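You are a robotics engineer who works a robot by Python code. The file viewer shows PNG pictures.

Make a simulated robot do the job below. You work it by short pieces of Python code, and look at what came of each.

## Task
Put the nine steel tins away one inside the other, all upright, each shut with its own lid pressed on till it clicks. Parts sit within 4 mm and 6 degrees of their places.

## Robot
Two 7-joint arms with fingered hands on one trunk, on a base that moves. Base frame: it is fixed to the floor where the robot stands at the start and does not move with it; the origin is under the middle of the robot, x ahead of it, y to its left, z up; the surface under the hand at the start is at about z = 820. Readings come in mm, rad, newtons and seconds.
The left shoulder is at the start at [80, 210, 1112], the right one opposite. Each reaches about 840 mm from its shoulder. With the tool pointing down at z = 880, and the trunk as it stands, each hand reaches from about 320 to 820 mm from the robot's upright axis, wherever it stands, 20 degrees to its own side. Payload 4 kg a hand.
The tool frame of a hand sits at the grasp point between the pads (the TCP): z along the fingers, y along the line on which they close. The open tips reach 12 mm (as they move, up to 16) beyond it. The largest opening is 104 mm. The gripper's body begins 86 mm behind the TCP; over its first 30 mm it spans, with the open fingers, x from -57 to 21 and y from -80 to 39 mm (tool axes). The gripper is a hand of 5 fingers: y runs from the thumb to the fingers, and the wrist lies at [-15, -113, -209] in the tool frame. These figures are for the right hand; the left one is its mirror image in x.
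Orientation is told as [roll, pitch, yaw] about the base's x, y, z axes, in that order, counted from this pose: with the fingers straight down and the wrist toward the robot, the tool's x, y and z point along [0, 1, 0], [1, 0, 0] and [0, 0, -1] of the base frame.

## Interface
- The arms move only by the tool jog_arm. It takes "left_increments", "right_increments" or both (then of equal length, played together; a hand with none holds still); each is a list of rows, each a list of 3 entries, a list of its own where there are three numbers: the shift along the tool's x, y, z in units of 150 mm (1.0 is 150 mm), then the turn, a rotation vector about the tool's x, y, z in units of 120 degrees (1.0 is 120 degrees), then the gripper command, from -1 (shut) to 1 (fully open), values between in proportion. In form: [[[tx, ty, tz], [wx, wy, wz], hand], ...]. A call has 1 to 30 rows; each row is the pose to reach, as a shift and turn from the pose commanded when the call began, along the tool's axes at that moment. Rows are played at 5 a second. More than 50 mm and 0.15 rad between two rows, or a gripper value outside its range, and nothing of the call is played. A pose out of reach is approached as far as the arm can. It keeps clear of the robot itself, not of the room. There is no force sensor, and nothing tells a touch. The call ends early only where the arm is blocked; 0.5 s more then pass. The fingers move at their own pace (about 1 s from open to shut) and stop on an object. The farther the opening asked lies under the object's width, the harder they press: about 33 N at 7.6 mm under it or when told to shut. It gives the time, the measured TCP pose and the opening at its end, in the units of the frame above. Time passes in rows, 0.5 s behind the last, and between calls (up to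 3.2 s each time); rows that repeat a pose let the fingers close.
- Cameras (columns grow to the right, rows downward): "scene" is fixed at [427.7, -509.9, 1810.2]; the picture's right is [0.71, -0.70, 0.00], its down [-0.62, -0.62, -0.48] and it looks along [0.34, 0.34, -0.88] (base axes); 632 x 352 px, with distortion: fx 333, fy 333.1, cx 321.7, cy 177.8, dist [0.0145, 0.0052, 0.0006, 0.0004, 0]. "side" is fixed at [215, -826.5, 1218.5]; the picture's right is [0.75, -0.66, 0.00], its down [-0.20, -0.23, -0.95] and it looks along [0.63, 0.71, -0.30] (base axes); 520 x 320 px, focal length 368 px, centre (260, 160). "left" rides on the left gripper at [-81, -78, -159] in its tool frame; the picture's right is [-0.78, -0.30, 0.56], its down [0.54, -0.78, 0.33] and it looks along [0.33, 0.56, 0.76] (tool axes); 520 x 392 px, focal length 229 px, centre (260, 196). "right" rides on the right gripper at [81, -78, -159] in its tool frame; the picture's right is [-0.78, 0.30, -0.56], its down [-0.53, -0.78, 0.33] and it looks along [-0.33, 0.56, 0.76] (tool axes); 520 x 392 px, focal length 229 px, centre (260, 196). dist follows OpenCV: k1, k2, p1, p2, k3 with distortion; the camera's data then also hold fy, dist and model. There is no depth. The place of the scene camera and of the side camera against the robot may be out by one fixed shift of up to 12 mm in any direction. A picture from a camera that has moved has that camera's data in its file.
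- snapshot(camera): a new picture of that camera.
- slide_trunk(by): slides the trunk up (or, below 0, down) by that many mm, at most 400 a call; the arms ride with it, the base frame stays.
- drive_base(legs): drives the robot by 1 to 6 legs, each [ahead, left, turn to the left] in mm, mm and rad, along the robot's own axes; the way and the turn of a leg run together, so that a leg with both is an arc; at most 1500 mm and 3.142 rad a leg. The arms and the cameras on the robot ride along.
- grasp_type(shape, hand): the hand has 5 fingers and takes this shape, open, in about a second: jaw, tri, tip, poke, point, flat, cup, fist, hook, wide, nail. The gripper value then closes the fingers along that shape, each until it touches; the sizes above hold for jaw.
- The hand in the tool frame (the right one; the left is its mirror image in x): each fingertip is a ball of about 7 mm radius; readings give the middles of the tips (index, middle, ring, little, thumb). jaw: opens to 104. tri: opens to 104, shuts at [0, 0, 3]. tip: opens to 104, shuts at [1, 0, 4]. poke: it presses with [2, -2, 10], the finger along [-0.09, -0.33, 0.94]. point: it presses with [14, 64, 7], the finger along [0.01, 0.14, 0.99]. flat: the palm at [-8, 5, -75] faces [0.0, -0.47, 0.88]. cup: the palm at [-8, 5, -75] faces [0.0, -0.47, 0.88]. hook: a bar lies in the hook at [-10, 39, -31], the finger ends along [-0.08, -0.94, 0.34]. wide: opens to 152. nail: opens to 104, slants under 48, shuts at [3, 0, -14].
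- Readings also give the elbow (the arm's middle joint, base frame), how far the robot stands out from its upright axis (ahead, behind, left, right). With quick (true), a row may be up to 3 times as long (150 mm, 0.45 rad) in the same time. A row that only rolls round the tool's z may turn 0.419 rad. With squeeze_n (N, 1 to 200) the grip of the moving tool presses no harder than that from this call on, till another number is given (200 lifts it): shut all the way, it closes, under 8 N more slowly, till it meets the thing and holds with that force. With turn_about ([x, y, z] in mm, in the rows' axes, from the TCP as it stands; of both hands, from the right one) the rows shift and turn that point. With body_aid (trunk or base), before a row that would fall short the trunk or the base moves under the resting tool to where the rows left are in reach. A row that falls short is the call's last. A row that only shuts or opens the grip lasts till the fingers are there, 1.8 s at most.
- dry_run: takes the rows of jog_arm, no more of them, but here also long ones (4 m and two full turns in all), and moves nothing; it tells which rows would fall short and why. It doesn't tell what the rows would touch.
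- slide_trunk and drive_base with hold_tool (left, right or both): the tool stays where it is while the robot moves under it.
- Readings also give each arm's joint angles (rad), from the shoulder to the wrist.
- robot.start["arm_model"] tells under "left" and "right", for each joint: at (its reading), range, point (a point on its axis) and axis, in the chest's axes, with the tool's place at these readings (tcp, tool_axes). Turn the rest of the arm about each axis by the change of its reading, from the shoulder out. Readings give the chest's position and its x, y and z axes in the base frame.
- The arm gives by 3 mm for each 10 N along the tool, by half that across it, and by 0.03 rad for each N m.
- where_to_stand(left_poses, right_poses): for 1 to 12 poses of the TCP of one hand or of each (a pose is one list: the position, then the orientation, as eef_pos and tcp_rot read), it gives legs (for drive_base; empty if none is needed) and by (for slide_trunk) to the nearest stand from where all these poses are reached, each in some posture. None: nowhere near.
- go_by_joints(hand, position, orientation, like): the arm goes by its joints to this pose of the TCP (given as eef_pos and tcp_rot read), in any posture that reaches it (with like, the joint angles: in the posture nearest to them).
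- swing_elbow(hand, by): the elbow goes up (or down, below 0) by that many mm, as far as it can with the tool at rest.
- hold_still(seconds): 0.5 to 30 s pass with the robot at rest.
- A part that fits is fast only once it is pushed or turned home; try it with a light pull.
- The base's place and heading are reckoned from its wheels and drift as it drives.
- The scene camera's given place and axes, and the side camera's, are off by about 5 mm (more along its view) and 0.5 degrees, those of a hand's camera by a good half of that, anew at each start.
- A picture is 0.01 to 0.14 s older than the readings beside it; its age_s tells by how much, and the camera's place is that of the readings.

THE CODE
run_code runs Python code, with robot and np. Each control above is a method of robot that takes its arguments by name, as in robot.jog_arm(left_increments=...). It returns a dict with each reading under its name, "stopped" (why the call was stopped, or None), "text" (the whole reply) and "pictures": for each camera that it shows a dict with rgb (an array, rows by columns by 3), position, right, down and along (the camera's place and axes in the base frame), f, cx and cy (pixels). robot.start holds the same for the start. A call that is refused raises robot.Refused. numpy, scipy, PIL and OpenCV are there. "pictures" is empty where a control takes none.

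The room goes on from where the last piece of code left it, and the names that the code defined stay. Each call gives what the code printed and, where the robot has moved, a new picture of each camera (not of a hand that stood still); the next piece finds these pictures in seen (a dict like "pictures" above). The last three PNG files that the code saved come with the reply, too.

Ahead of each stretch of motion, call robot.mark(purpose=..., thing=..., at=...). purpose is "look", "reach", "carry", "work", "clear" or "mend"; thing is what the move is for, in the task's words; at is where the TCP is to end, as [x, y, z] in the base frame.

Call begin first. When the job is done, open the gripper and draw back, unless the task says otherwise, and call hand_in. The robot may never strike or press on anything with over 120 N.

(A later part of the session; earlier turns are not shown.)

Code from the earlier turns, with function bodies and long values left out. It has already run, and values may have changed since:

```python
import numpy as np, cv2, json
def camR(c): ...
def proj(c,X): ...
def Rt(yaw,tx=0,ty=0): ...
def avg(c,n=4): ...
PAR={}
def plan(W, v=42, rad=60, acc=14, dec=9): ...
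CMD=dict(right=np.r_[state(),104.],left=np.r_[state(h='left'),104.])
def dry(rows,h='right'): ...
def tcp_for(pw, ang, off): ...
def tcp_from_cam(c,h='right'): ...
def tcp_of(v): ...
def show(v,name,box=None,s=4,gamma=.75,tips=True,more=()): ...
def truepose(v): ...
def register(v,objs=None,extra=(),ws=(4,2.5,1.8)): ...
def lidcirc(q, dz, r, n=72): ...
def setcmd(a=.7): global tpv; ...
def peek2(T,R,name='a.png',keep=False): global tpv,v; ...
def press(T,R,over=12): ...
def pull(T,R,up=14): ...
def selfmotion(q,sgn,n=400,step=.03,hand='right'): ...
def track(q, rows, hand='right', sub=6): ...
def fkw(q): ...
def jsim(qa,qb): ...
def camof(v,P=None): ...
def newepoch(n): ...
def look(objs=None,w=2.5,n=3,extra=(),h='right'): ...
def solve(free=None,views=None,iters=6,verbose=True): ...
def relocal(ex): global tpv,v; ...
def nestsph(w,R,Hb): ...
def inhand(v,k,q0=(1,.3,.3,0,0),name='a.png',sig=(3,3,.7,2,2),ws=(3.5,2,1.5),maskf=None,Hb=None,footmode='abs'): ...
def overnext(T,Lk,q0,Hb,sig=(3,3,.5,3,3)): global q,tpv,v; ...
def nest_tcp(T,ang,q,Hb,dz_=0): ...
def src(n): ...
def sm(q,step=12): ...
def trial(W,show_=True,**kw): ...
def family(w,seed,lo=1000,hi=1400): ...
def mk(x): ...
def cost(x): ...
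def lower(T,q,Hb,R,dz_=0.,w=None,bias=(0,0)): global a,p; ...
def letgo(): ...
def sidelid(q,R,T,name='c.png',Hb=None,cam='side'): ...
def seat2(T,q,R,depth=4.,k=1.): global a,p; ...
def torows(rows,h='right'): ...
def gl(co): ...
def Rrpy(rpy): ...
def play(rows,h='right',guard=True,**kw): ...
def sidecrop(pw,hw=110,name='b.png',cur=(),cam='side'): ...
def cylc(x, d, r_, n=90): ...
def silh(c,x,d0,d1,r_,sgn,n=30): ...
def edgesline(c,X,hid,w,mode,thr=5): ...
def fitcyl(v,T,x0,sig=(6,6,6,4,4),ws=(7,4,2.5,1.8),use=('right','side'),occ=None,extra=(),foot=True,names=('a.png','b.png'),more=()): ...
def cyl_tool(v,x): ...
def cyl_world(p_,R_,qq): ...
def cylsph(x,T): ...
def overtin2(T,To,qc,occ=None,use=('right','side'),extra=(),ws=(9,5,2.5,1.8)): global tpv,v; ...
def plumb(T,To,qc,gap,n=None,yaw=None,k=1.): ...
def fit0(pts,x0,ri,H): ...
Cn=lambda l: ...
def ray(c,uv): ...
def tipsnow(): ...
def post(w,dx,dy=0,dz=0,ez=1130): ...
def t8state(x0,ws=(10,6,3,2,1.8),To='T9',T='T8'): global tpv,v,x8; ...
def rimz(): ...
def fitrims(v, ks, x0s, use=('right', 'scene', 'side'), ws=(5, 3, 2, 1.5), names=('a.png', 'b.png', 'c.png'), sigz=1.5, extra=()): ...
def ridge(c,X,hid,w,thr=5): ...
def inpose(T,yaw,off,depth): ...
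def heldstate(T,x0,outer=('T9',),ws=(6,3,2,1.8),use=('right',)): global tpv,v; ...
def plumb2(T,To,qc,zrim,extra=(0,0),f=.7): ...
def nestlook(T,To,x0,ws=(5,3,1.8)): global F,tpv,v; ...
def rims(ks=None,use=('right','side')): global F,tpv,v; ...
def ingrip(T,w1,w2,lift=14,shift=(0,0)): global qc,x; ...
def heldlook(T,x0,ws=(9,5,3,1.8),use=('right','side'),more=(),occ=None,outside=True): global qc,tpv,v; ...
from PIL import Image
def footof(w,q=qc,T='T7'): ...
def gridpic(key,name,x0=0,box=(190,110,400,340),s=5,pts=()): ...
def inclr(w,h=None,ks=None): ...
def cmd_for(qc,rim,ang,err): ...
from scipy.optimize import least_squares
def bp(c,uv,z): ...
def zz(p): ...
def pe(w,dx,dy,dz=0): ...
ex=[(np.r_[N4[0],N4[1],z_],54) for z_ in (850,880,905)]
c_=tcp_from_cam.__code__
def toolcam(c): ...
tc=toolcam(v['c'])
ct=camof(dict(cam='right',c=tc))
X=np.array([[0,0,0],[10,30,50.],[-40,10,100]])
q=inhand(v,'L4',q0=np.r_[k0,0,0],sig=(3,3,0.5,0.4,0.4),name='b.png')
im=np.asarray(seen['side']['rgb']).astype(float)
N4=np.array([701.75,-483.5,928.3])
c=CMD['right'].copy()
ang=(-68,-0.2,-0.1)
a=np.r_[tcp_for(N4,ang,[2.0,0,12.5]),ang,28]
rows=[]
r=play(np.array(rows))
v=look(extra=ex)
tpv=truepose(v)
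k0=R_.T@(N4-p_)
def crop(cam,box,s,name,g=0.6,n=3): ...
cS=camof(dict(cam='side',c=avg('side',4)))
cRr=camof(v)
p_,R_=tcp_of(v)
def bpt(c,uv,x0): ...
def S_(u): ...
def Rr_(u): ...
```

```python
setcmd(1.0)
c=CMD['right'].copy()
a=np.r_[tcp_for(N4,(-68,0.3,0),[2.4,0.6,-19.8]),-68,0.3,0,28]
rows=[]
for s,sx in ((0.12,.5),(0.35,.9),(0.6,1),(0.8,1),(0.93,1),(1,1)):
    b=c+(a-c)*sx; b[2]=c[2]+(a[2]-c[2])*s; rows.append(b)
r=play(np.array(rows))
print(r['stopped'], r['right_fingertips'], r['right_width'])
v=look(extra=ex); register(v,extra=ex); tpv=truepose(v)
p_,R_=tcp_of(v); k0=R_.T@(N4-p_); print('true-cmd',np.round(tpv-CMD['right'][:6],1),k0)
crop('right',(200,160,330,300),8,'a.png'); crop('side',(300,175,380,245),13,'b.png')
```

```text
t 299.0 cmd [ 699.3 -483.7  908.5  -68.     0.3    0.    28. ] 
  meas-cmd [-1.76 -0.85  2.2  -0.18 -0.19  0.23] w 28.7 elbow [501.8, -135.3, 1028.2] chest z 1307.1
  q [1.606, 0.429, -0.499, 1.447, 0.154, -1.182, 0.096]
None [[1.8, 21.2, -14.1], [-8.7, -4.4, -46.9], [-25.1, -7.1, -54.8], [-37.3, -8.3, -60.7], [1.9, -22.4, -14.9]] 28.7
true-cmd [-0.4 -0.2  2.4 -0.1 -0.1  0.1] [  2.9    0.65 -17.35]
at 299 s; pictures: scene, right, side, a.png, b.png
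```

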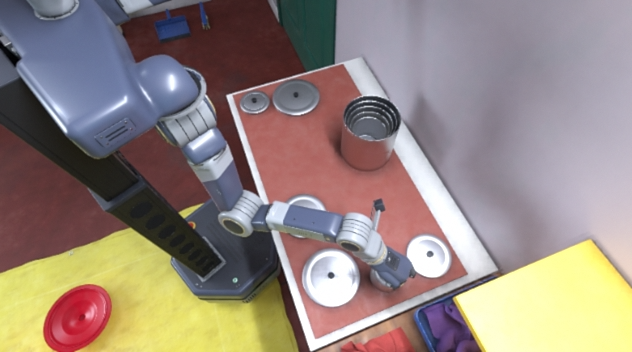

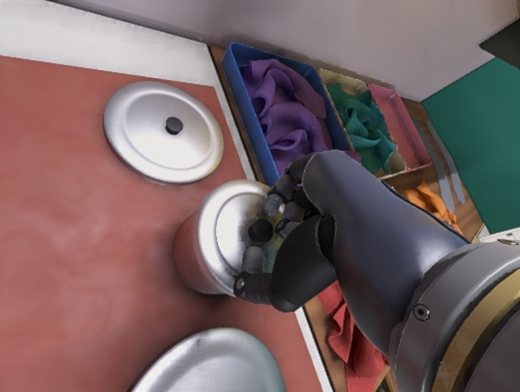

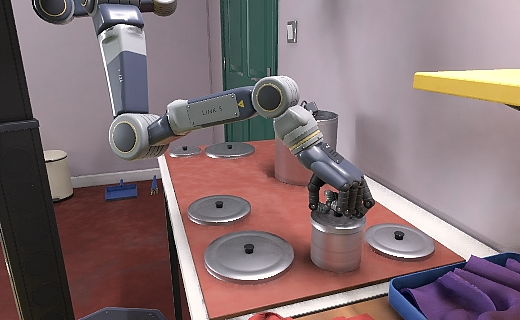

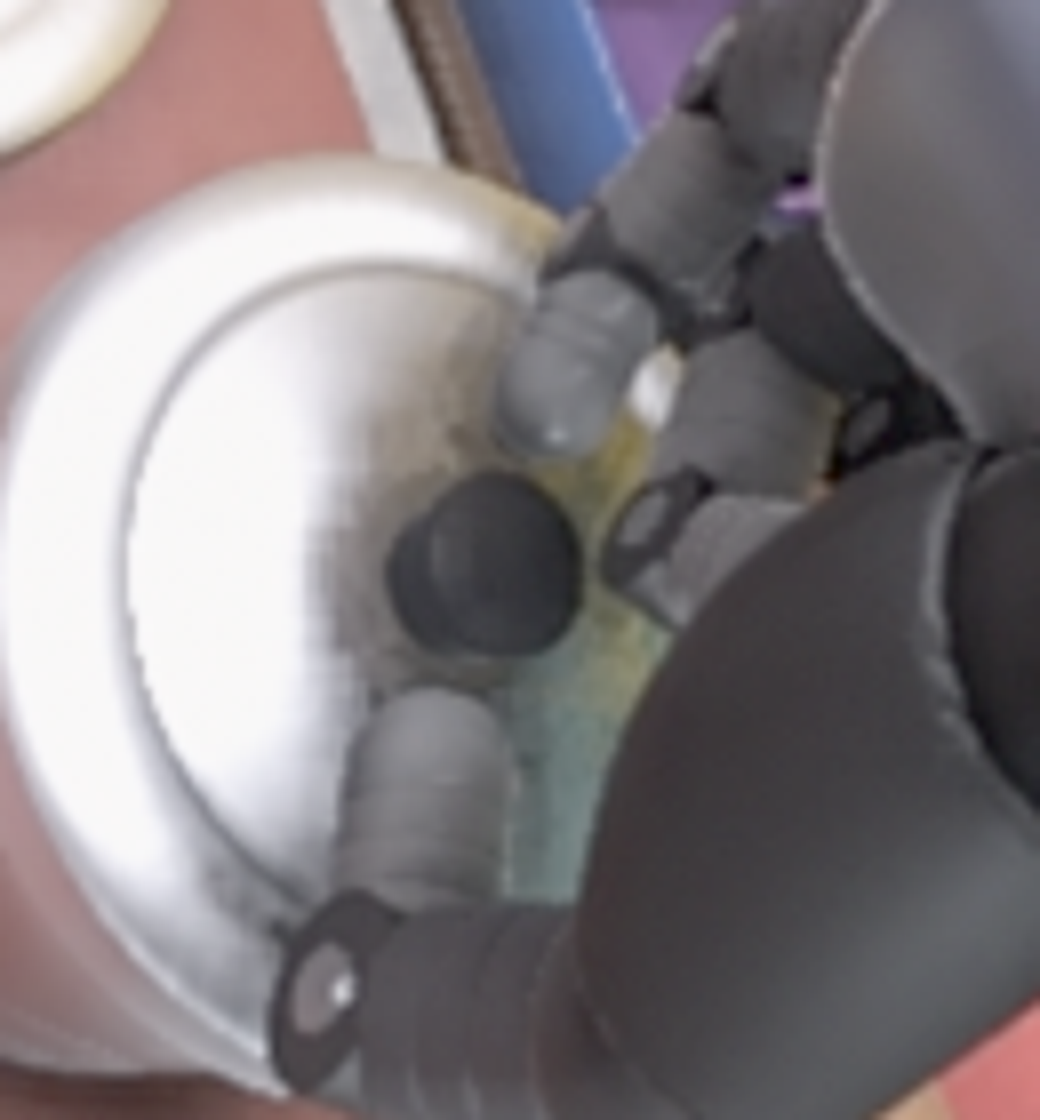

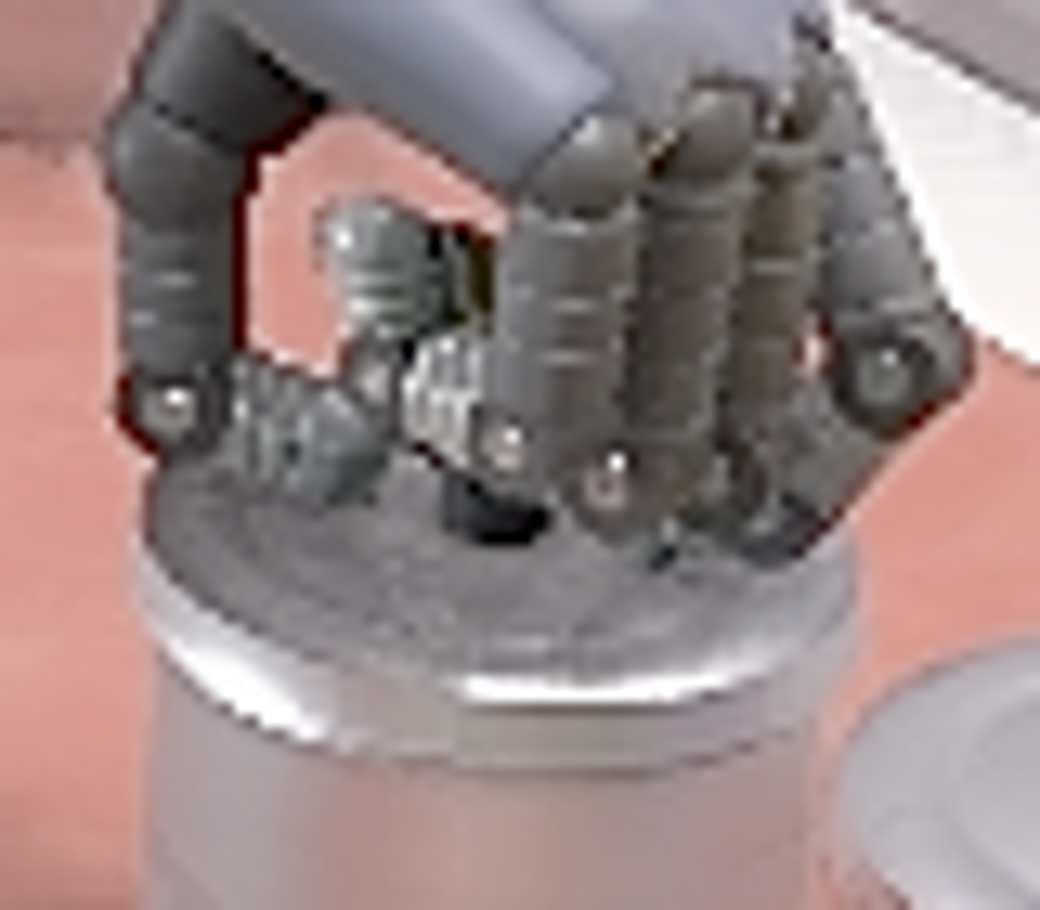

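```python
c=CMD['right'].copy()
b=c.copy(); b[6]=0; b[2]+=0.8
r=play(np.array([b]),squeeze_n=15)
print(r['stopped'], r['right_fingertips'], r['right_width'])
robot.mark(purpose='carry',thing='shut nest of the four smallest tins into tin 5',at=[980.,-154.,927.])
rows=[np.r_[b[:2],b[2]+dz,b[3:]] for dz in (3,8,13,15)]
r=play(np.array(rows))
print(r['stopped'], r['right_fingertips'], r['right_width'])
def nestlook4(q0,sig=(3,3,2,2,2),extra=None):
    global v,tpv,p_,R_,q
    w=CMD['right']; pk=w[:3]+Rt(*w[3:6])@np.array(q0[:3])
    ex=[(pk+np.array([0,0,-dz]),56) for dz in (20,45,70)]
    v=look(extra=ex); register(v,extra=ex); tpv=truepose(v); p_,R_=tcp_of(v)
    print('true-cmd',np.round(tpv-w[:6],1))
    q=inhand(v,'L4',q0=q0,sig=sig,name='b.png',Hb=99.8)
    print('knob world',np.round(p_+R_@q[:3],1))
    return q
q=nestlook4(np.array([2.7,0.3,-17,0,0]))
crop('right',(200,160,330,300),8,'a.png'); crop('side',(295,165,385,280),9,'c.png')
```

```text
t 299.7 cmd [ 699.3 -483.7  909.3  -68.     0.3    0.     0. ] 
  meas-cmd [-1.56 -0.75  1.4  -0.3  -0.19  0.23] w 19.9 elbow [501.8, -135.3, 1028.2] chest z 1307.0
  q [1.606, 0.428, -0.499, 1.449, 0.15, -1.182, 0.098]
None [[2.8, 17.1, -13.9], [-8.7, -4.4, -46.9], [-25.1, -7.1, -54.8], [-37.3, -8.3, -60.7], [2.0, -16.7, -15.2]] 19.9
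t 301.0 cmd [ 699.3 -483.7  924.3  -68.     0.3    0.     0. ] 
  meas-cmd [-0.76 -0.15 -1.   -0.3   0.22  0.17] w 11.9 elbow [505.3, -135.7, 1026.9] chest z 1307.1
  q [1.599, 0.445, -0.492, 1.477, 0.155, -1.23, 0.101]
None [[4.8, 13.0, -13.3], [-7.9, -3.8, -55.4], [-24.5, -6.3, -64.1], [-35.5, -7.6, -69.2], [1.5, -13.7, -14.8]] 11.9
true-cmd [ 0.2  0.4 -0.6 -0.1  0.2  0. ]
in hand [  3.44   0.67 -17.54   1.46  -0.74] +- [0.2 0.2 0.4 0.2 0.2] bottom centre [3.15 0.1  4.95] n [52, 8, 7, 27]
knob world [ 703.  -482.8  941.3]
at 301 s; pictures: scene, right, side, b.png, a.png, c.png
```

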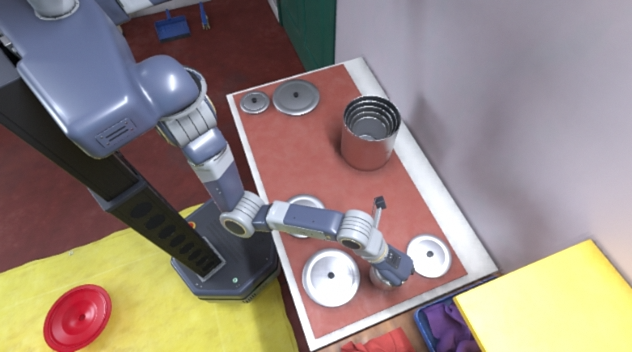

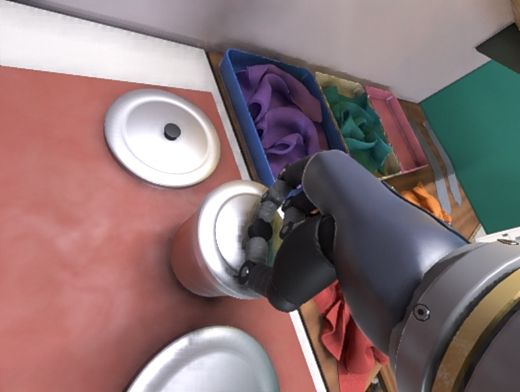

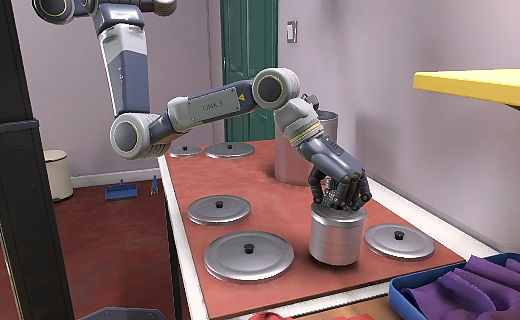

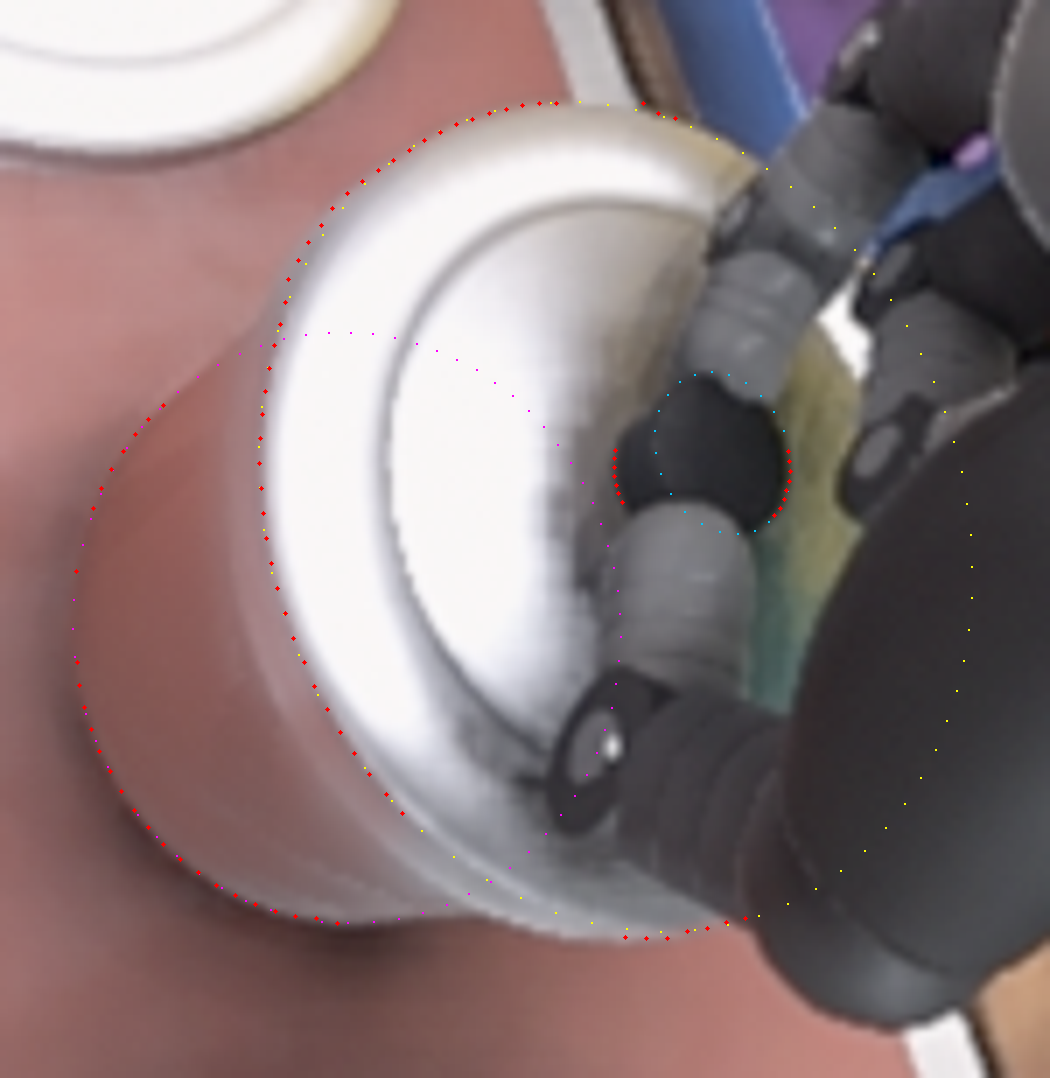

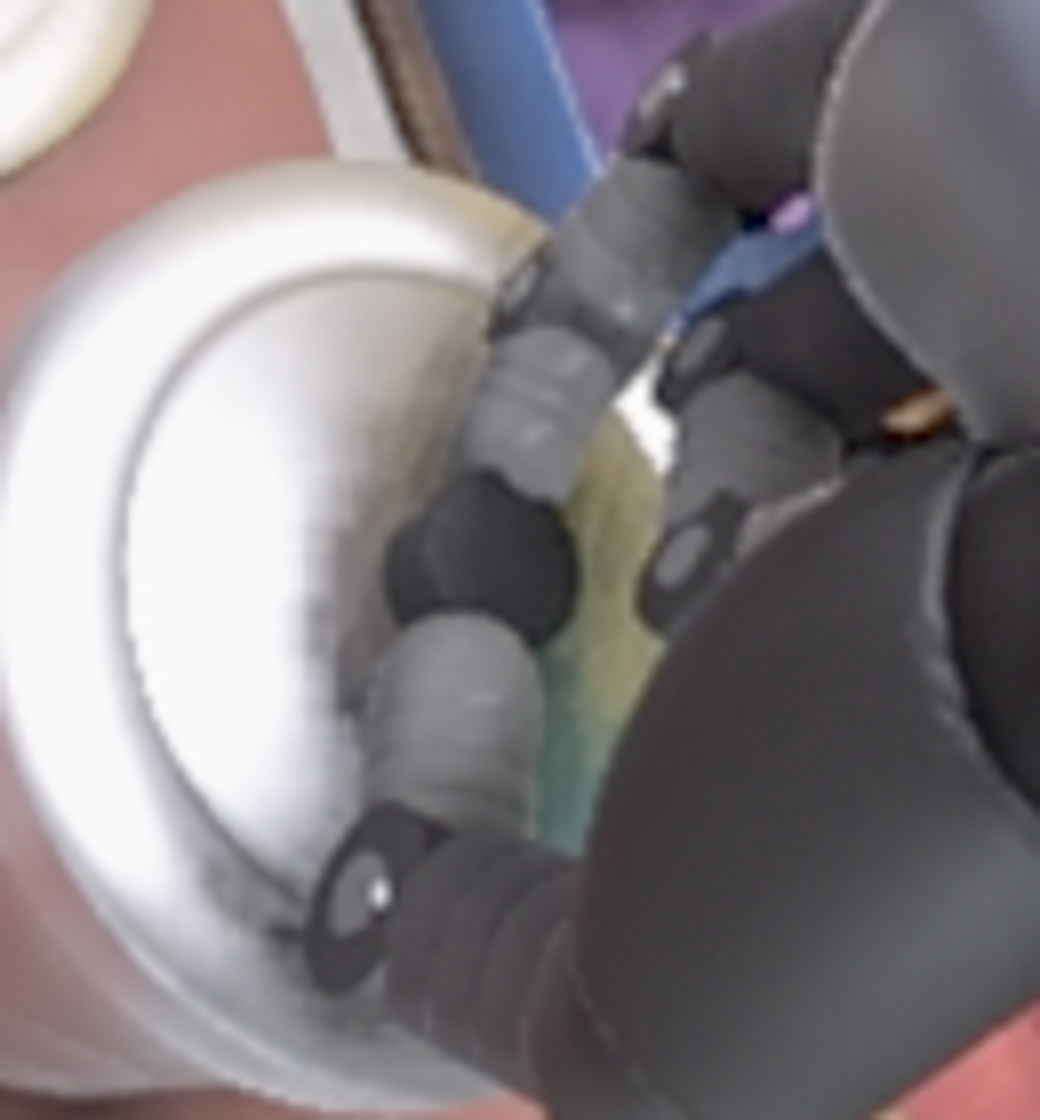

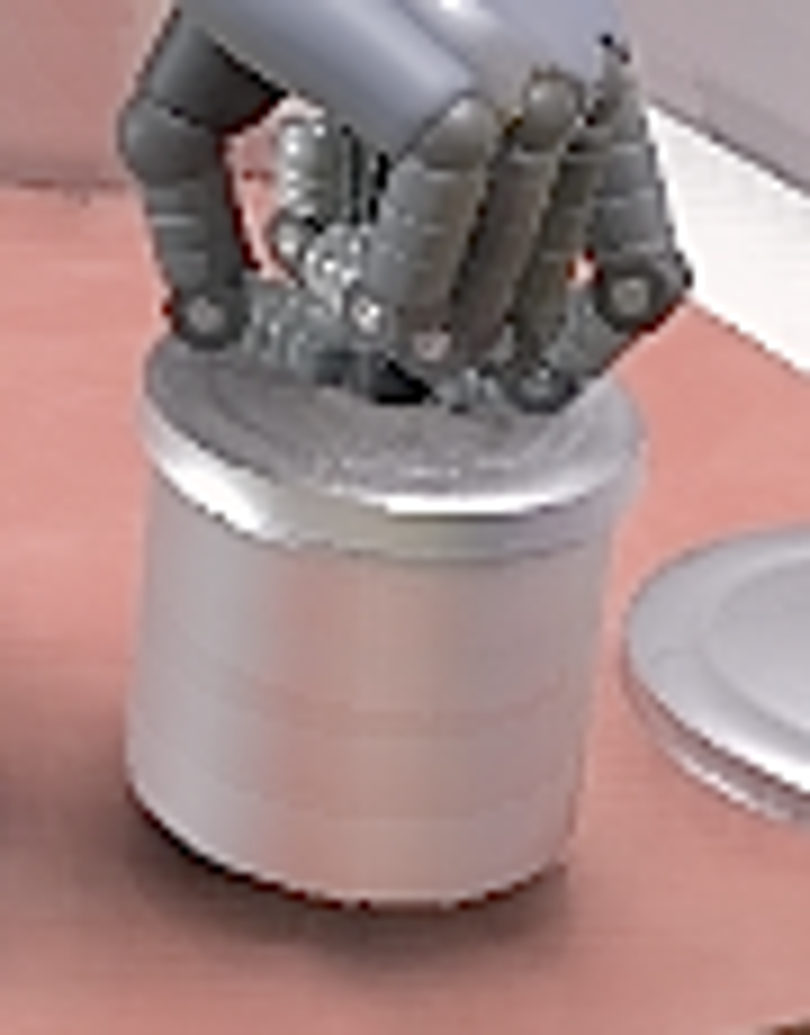

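```python
q0=q.copy(); q=nestlook4(q0); print('creep',np.round(q-q0,2))
def ctr(q,dz): return lidcirc(q,dz,0,1)[0] if True else None
print(ctr(q,0),ctr(q,99.8))
setcmd(0.7)
c=CMD['right'].copy()
def nest_cmd(q,ang,xy,zfoot,err=(0,0,0),dzc=50):
    R=Rt(*ang); m=R@ctr(q,dzc); f=R@ctr(q,99.8)
    return np.r_[xy[0]-m[0]-err[0],xy[1]-m[1]-err[1],zfoot-f[2]-err[2],ang,CMD['right'][6]], f-R@ctr(q,0)
w1,d=nest_cmd(q,(-25,-1.3,0.3),PAR['T5'][:2],1031); print(np.round(w1,1),np.round(d,1))
u=(w1[:2]-c[:2]); L=np.linalg.norm(u); u/=L
W=[c,np.r_[c[:2]+u*20,c[2]+22,-66,0,0,0],np.r_[c[:2]+u*150,c[2]+70,-53,-0.4,0.1,0],np.r_[c[:2]+u*250,w1[2]+4,-42,-0.8,0.2,0],w1]
rows=plan(W,v=30,rad=60,acc=7,dec=7)
ok=abs(q[2]-q0[2])<0.6
for w in rows:
    f=w[:3]+Rt(*w[3:6])@ctr(q,99.8); a9=np.hypot(f[0]-984,f[1]+153)-88-49; a6=np.hypot(f[0]-836.4,f[1]+532.4)-65-45
    print(np.round(w,1),round(a9),round(a6),round(f[2]))
    if a9<14 and f[2]<1024: ok=False
print(ok); print(dry(rows))
```

```text
true-cmd [ 0.2  0.4 -0.6 -0.1  0.2  0. ]
in hand [  3.45   0.67 -17.55   1.46  -0.76] +- [0.2 0.2 0.4 0.2 0.2] bottom centre [3.16 0.1  4.94] n [52, 8, 7, 27]
knob world [ 703.  -482.8  941.3]
creep [ 0.02  0.   -0.02  0.01 -0.02]
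[  3.45   0.67 -17.55] [ 2.13 -1.88 82.2 ]
[ 981.2 -156.7 1113.2  -25.    -1.3    0.3    0. ] [ -0.6  -0.6 -99.8]
[ 701.2 -481.4  926.8  -67.7    0.3    0.     0. ] 294 35 845
[ 706.4 -475.4  933.9  -66.9    0.2    0.     0. ] 286 32 852
[ 715.8 -464.4  943.6  -65.5    0.1    0.     0. ] 271 29 861
[ 730.  -448.1  954.6  -63.3   -0.1    0.     0. ] 250 27 872
[ 747.6 -427.6  965.7  -60.6   -0.2    0.     0. ] 223 29 884
[ 765.7 -406.6  976.2  -57.9   -0.3    0.1    0. ] 195 36 894
[ 783.  -386.6  989.2  -55.2   -0.3    0.1    0. ] 169 47 907
[ 799.  -368.1 1005.7  -52.6   -0.4    0.1    0. ] 144 61 923
[ 813.3 -351.4 1025.4  -50.3   -0.5    0.1    0. ] 122 75 943
[ 825.9 -336.8 1047.7  -48.2   -0.6    0.1    0. ] 103 88 966
[ 838.1 -322.7 1070.7  -46.2   -0.6    0.2    0. ] 84 102 988
[ 851.7 -306.9 1091.4  -43.9   -0.7    0.2    0. ] 63 118 1009
[ 868.3 -287.7 1106.5  -41.3   -0.8    0.2    0. ] 38 139 1024
[ 886.8 -266.2 1114.4  -38.6   -0.9    0.2    0. ] 10 163 1032
[ 906.  -243.9 1115.8  -35.8   -1.     0.2    0. ] -20 189 1034
[ 925.3 -221.6 1115.1  -33.    -1.1    0.3    0. ] -49 216 1033
[ 944.4 -199.4 1114.5  -30.3   -1.1    0.3    0. ] -78 243 1032
[ 960.3 -181.  1113.9  -28.    -1.2    0.3    0. ] -103 265 1032
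[ 971.7 -167.8 1113.5  -26.4   -1.3    0.3    0. ] -120 281 1031
[ 978.7 -159.7 1113.3  -25.4   -1.3    0.3    0. ] -131 291 1031
[ 981.2 -156.7 1113.2  -25.    -1.3    0.3    0. ] -135 295 1031
True
every row is in reach
right fingertips at the last pose, as now bent (base frame): [[993.0, -160.0, 1127.0], [972.0, -164.0, 1170.0], [961.0, -177.0, 1176.0], [957.0, -187.0, 1181.0], [968.0, -150.0, 1127.0]]
None
at 301 s; pictures: scene, side, b.png
```

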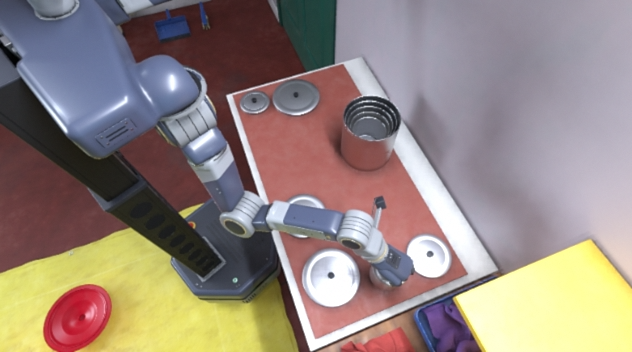

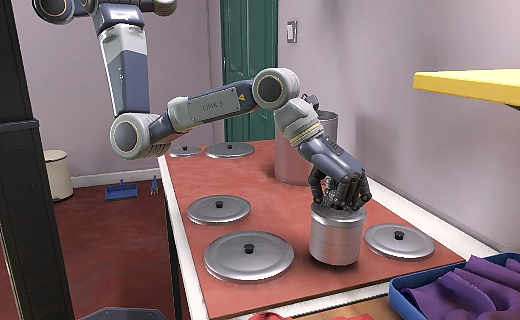

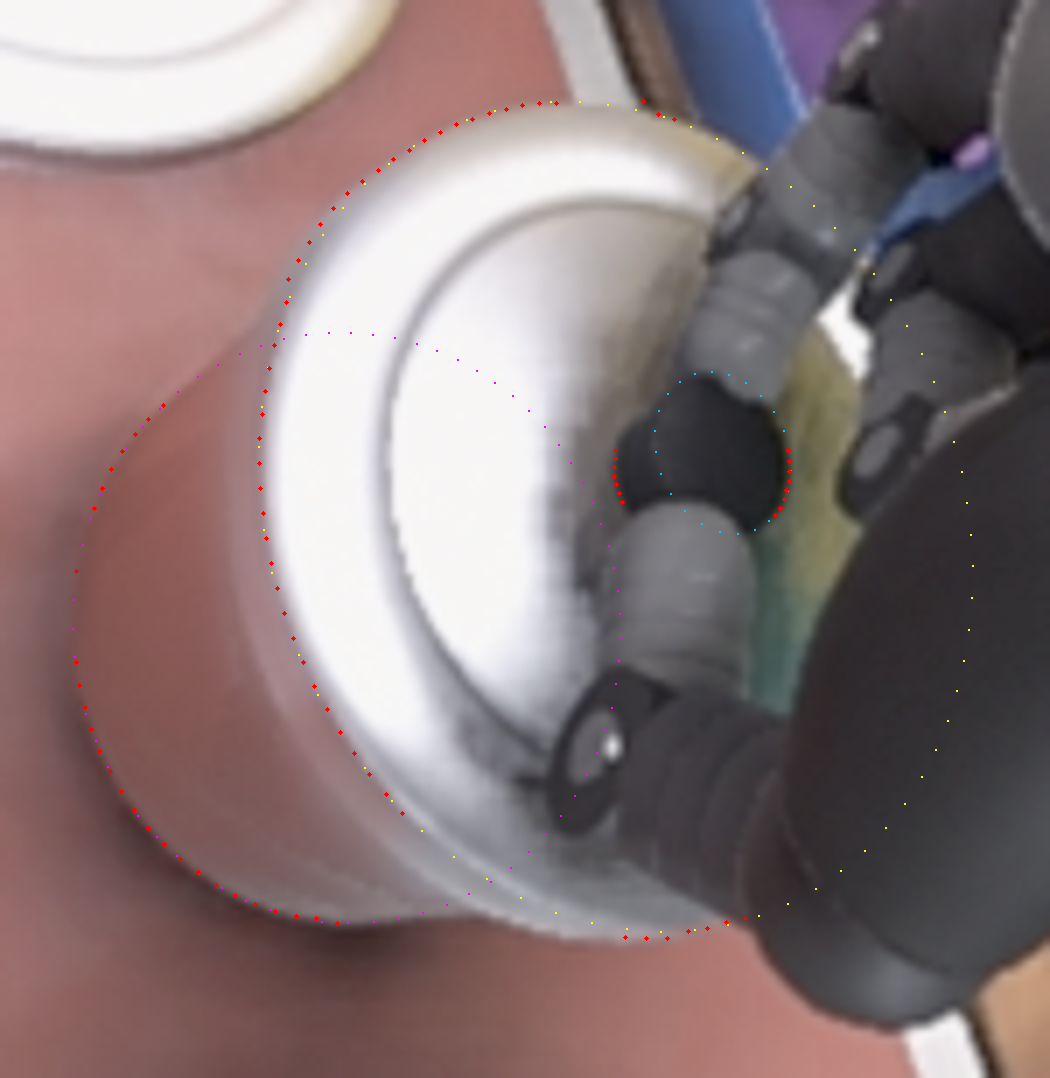

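```python
w2=w1.copy(); w2[2]-=55
W=[c,np.r_[c[:2]+u*20,c[2]+22,-66,0,0,0],np.r_[c[:2]+u*150,c[2]+70,-53,-0.4,0.1,0],np.r_[c[:2]+u*250,w1[2]+6,-42,-0.8,0.2,0],w1+np.array([0,0,2,0,0,0,0]),w2]
rows=plan(W,v=30,rad=30,acc=7,dec=6)
ok=True
for w in rows:
    f=w[:3]+Rt(*w[3:6])@ctr(q,99.8); d=np.hypot(f[0]-984,f[1]+153)
    if 85-45-14<d<88+49+14 and f[2]<1024: ok=False; print('tight',w,d,f)
print(len(rows),ok,np.round(rows[-8:],1))
if ok:
    r=play(rows)
    print(r['stopped'], r['right_fingertips'], r['right_width'])
    q=nestlook4(q0,sig=(1,1,1,2,2))
    show(v,'a.png',s=2)
    crop('side',(255,30,365,150),8,'c.png')
```

```text
23 True [[ 922.7 -224.6 1117.2  -33.4   -1.1    0.3    0. ]
 [ 942.1 -202.1 1116.5  -30.6   -1.1    0.3    0. ]
 [ 961.5 -179.6 1115.9  -27.8   -1.2    0.3    0. ]
 [ 977.3 -161.2 1106.1  -25.6   -1.3    0.3    0. ]
 [ 981.2 -156.8 1086.2  -25.    -1.3    0.3    0. ]
 [ 981.2 -156.7 1071.   -25.    -1.3    0.3    0. ]
 [ 981.2 -156.7 1061.7  -25.    -1.3    0.3    0. ]
 [ 981.2 -156.7 1058.2  -25.    -1.3    0.3    0. ]]
t 306.1 cmd [ 981.2 -156.7 1058.2  -25.    -1.3    0.3    0. ] 
  meas-cmd [ 0.57 -1.77 -0.11 -0.21  0.1   0.1 ] w 11.6 elbow [638.4, -168.8, 1072.0] chest z 1308.0
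  q [0.808, 0.726, -0.737, 1.724, 0.236, -1.63, 0.476]
None [[3.3, 12.7, -13.3], [-9.1, -3.3, -58.7], [-25.2, -3.8, -66.0], [-37.1, -6.3, -71.2], [3.6, -14.4, -15.6]] 11.6
true-cmd [-0.5 -0.4  0.9  0.   0.2 -0. ]
in hand [  3.64   1.14 -16.8    0.9   -1.52] +- [0.6 0.3 0.9 0.2 0.3] bottom centre [3.04 0.78 5.68] n [3, 8, 7, 32]
knob world [ 983.  -154.3 1076. ]
at 306 s; pictures: scene, right, side, b.png, a.png, c.png
```

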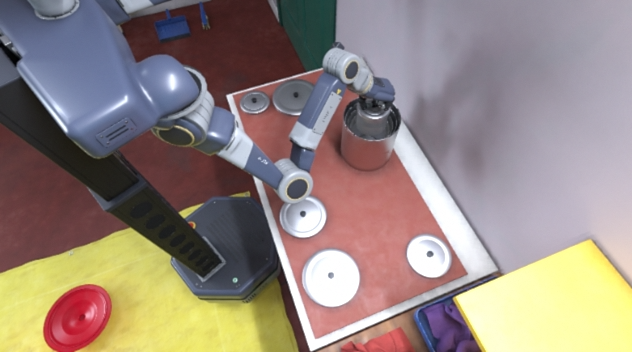

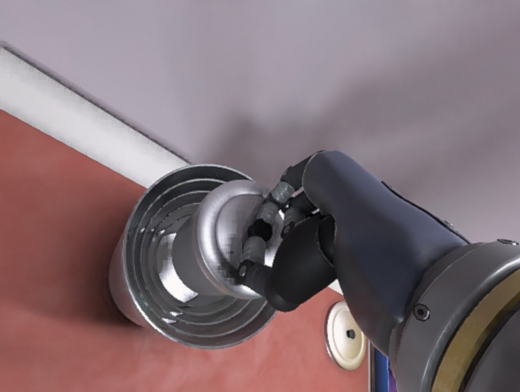

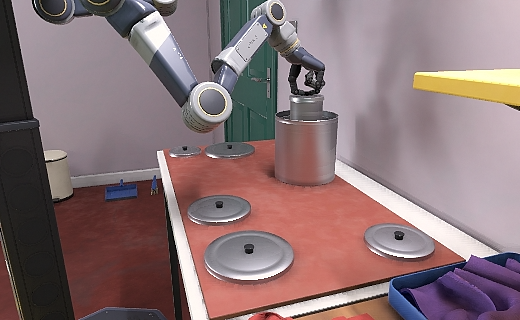

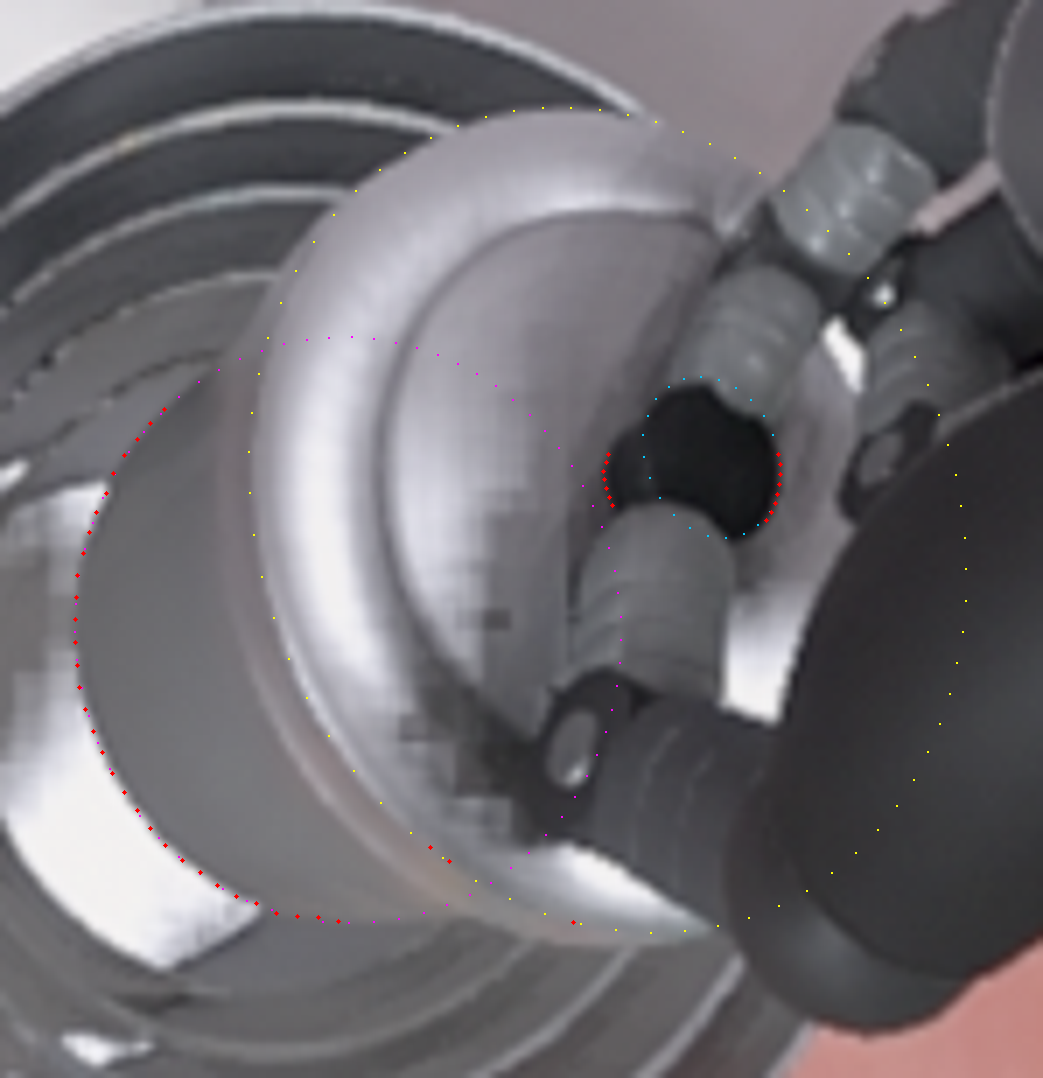

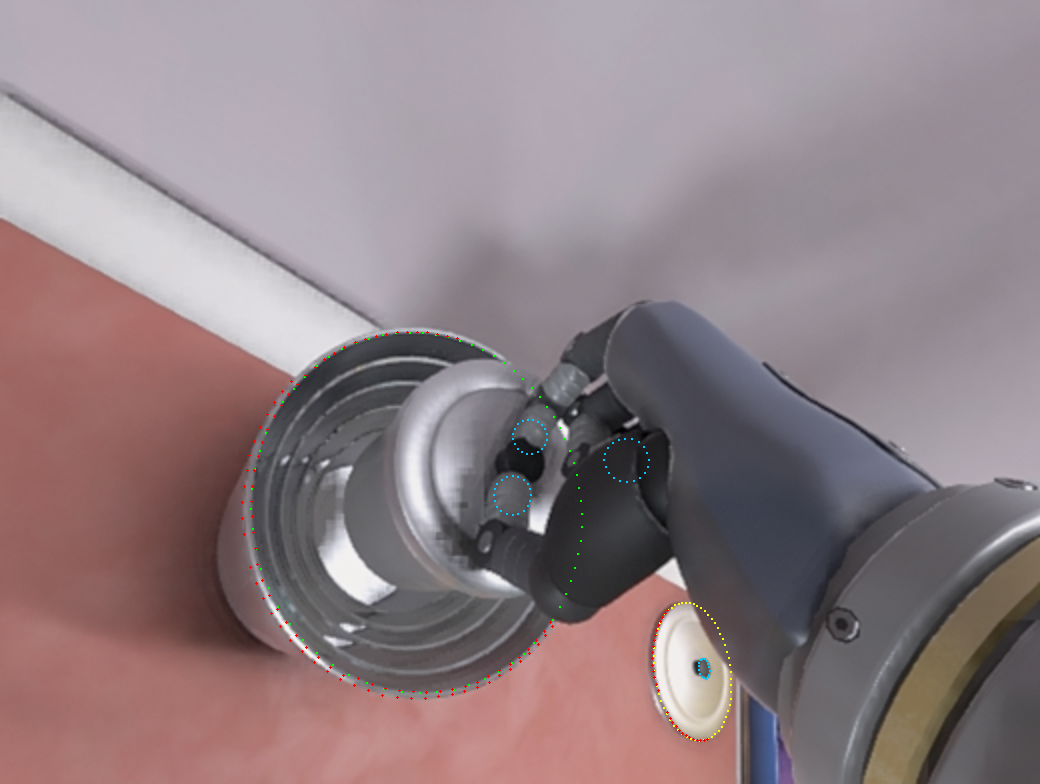

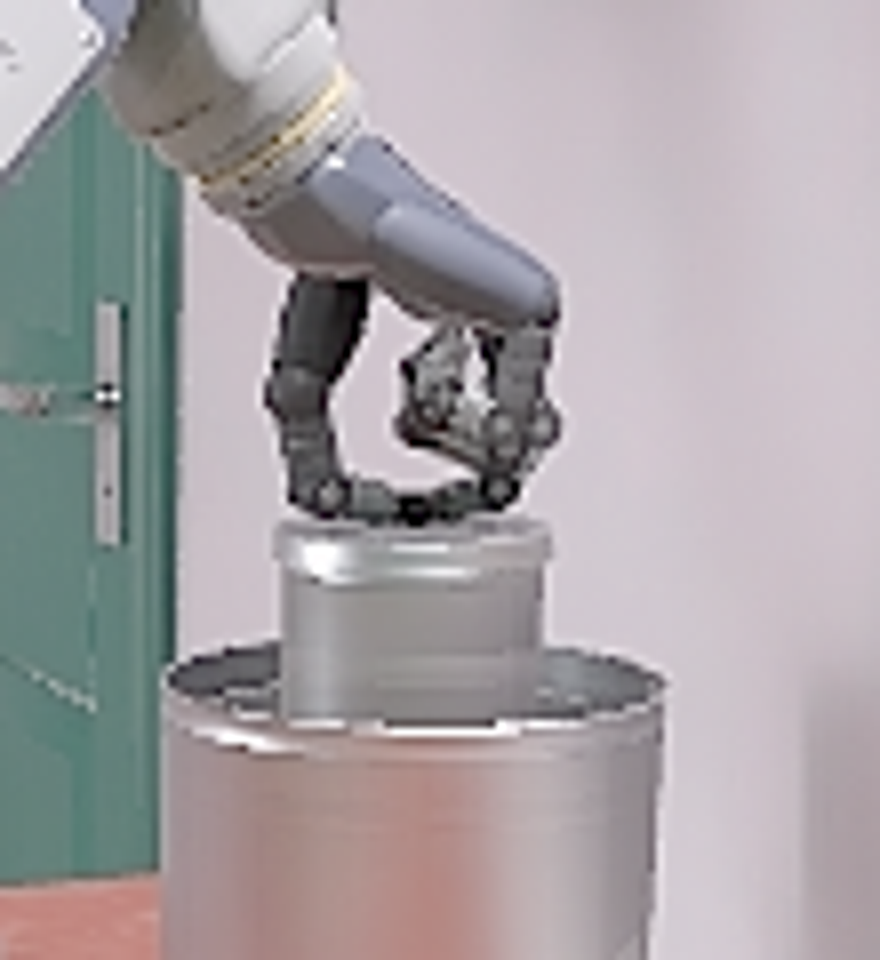

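```python
q=np.array([3.6,0.9,-17.3,1.1,-1.3])
c=CMD['right'].copy()
err=tpv[:3]-c[:3]
w3,d=nest_cmd(q,(-25,-1.2,1.0),PAR['T5'][:2],845.2+27,err=err*0.5,dzc=35); print(np.round(w3,1),np.round(d,1))
Wa=w3.copy(); Wa[2]=c[2]-22
rows=plan([c,Wa,w3],v=20,rad=10,acc=6,dec=4.5)
print(np.round(rows,1))
r=play(rows)
print(r['stopped'], r['right_fingertips'], r['right_width'])
F=rims(ks=['T9','T8','T7','T6'])
p_,R_=tcp_of(v)
print('knob',np.round(p_+R_@q[:3],1),'lid',np.round(p_+R_@ctr(q,17),1),'foot',np.round(p_+R_@ctr(q,99.8),1))
q1=inhand(v,'L4',q0=q,sig=(1,1,0.7,0.5,0.5),name='b.png')
```

```text
[ 981.  -156.4  954.2  -25.    -1.2    1.     0. ] [ -0.1  -0.5 -99.8]
[[ 981.2 -156.7 1054.8  -25.    -1.3    0.4    0. ]
 [ 981.1 -156.6 1045.5  -25.    -1.2    0.7    0. ]
 [ 981.  -156.5 1030.2  -25.    -1.2    1.     0. ]
 [ 981.  -156.4 1010.7  -25.    -1.2    1.     0. ]
 [ 981.  -156.4  991.2  -25.    -1.2    1.     0. ]
 [ 981.  -156.4  975.3  -25.    -1.2    1.     0. ]
 [ 981.  -156.4  963.8  -25.    -1.2    1.     0. ]
 [ 981.  -156.4  956.8  -25.    -1.2    1.     0. ]
 [ 981.  -156.4  954.2  -25.    -1.2    1.     0. ]]
t 308.3 cmd [ 981.  -156.4  954.2  -25.    -1.2    1.     0. ] 
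  meas-cmd [-2.98 -0.65 -0.95 -0.2  -0.18 -0.14] w 11.6 elbow [590.6, -133.3, 1033.8] chest z 1306.3
  q [0.883, 0.485, -0.82, 1.625, 0.105, -1.328, 0.436]
None [[3.3, 12.7, -13.3], [-9.1, -3.3, -58.7], [-25.2, -3.8, -66.0], [-37.1, -6.3, -71.2], [3.0, -14.6, -15.3]] 11.6
true-cmd [-1.6  0.2 -0.7  0.   0.  -0.2] {}
T9 [ 984.14 -152.69 1011.92] +- [0.19 0.11 0.2 ] [('right', 62), ('side', 67)]
T8 [ 983.11 -152.94  995.67] +- [0.12 0.14 0.19] [('right', 70), ('side', 11)]
T7 [ 983.28 -153.1   979.59] +- [0.14 0.18 0.24] [('right', 63)]
T6 [ 982.86 -154.64  964.11] +- [0.2 0.2 0.4] [('right', 63)]
T8 - T9 [ -1.03  -0.25 -16.25]
T7 - T8 [  0.16  -0.16 -16.08]
T6 - T7 [ -0.42  -1.54 -15.48]
knob [ 981.3 -153.4  970.8] lid [ 981.2 -153.5  953.8] foot [ 981.  -154.3  871. ]
Traceback (most recent call last):
  File "code197", line 13, in <module>
    q1=inhand(v,'L4',q0=q,sig=(1,1,0.7,0.5,0.5),name='b.png')
  File "code72", line 31, in inhand
    q,sdv=fitq(ct,obs,q0,sig)
          ~~~~^^^^^^^^^^^^^^^
  File "code42", line 9, in fitq
    so=least_squares(res,q0+1e-3,loss='soft_l1',f_scale=1); return so.x,np.sqrt(np.diag(np.linalg.inv(so.jac.T@so.jac)))
  File "code42", line 7, in res
    e=uv-pp[j]; o.append((e[:,0]*t[:,1]-e[:,1]*t[:,0])/sg*min(1,np.sqrt(20/len(uv))))
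                                                                        ~~^~~~~~~~
ZeroDivisionError: division by zero
at 308 s; pictures: scene, right, side, a.png
```

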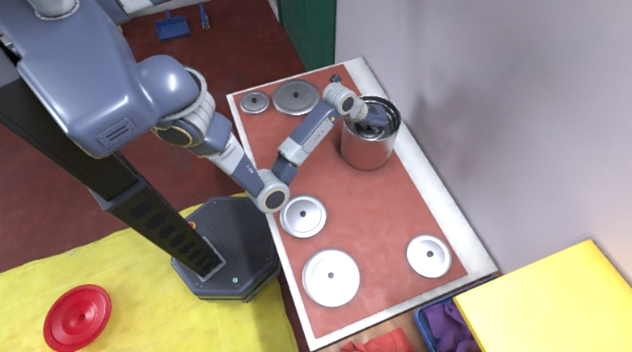

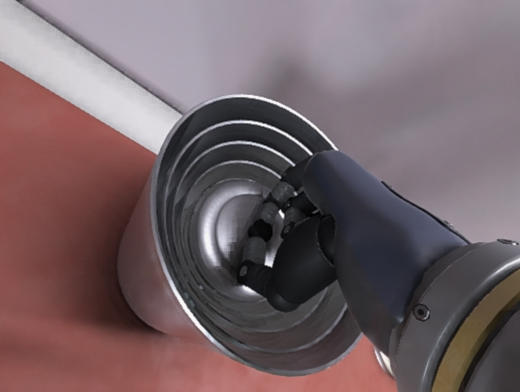

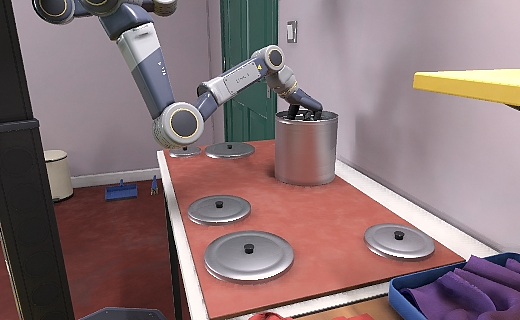

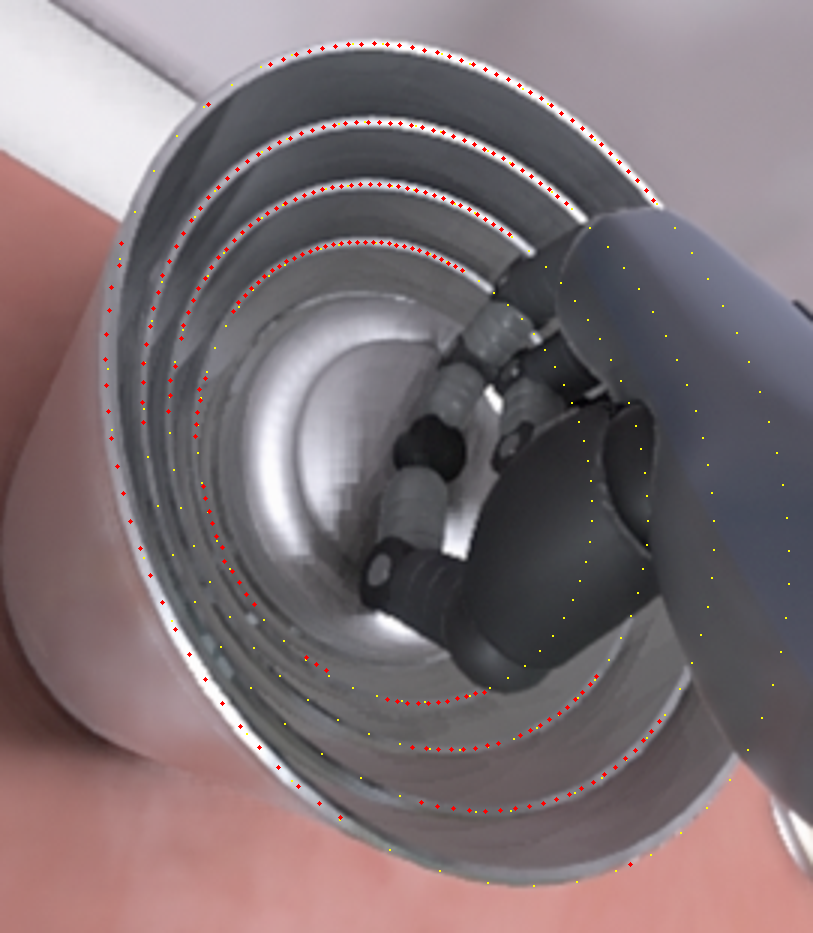

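```python
c=CMD['right'].copy()
a=c.copy(); a[0]+=1.3; a[1]-=0.8; a[2]-=27.2
rows=[]
for s,sx in ((0.06,.7),(0.2,1),(0.42,1),(0.65,1),(0.84,1),(0.95,1),(1,1)):
    b=c+(a-c)*sx; b[2]=c[2]+(a[2]-c[2])*s; rows.append(b)
r=play(np.array(rows))
print(r['stopped'], r['right_fingertips'], r['right_width'])
F=rims(ks=['T9','T8','T7','T6'])
p_,R_=tcp_of(v)
print('knob',np.round(p_+R_@q[:3],1),'lid',np.round(p_+R_@ctr(q,17),1),'foot',np.round(p_+R_@ctr(q,99.8),1))
crop('right',(175,130,345,320),6,'b.png',g=0.7)
```

```text
t 310.0 cmd [ 982.3 -157.2  927.   -25.    -1.2    1.     0. ] 
  meas-cmd [-0.78 -2.15  3.05 -0.2  -0.35 -0.03] w 12.3 elbow [582.5, -131.3, 1030.1] chest z 1306.2
  q [0.906, 0.459, -0.853, 1.569, 0.089, -1.244, 0.443]
None [[5.0, 13.0, -14.7], [-9.1, -3.3, -58.7], [-25.2, -3.8, -66.0], [-37.1, -6.3, -71.2], [4.3, -13.1, -15.0]] 12.3
true-cmd [-0.9 -0.2  3.  -0.1 -0.2 -0.1] {}
T9 [ 982.88 -153.13 1012.3 ] +- [0.21 0.1  0.17] [('right', 76), ('side', 65)]
T8 [ 982.62 -153.19  995.82] +- [0.13 0.14 0.15] [('right', 59), ('side', 9)]
T7 [ 982.52 -153.06  979.95] +- [0.13 0.17 0.17] [('right', 55)]
T6 [ 983.89 -155.39  962.41] +- [0.22 0.17 0.43] [('right', 60)]
T8 - T9 [ -0.26  -0.06 -16.48]
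T7 - T8 [ -0.1    0.13 -15.87]
T6 - T7 [  1.37  -2.33 -17.54]
knob [ 983.2 -154.7  947.4] lid [ 983.2 -154.8  930.4] foot [ 983.4 -155.6  847.6]
at 310 s; pictures: scene, right, side, a.png, b.png
```

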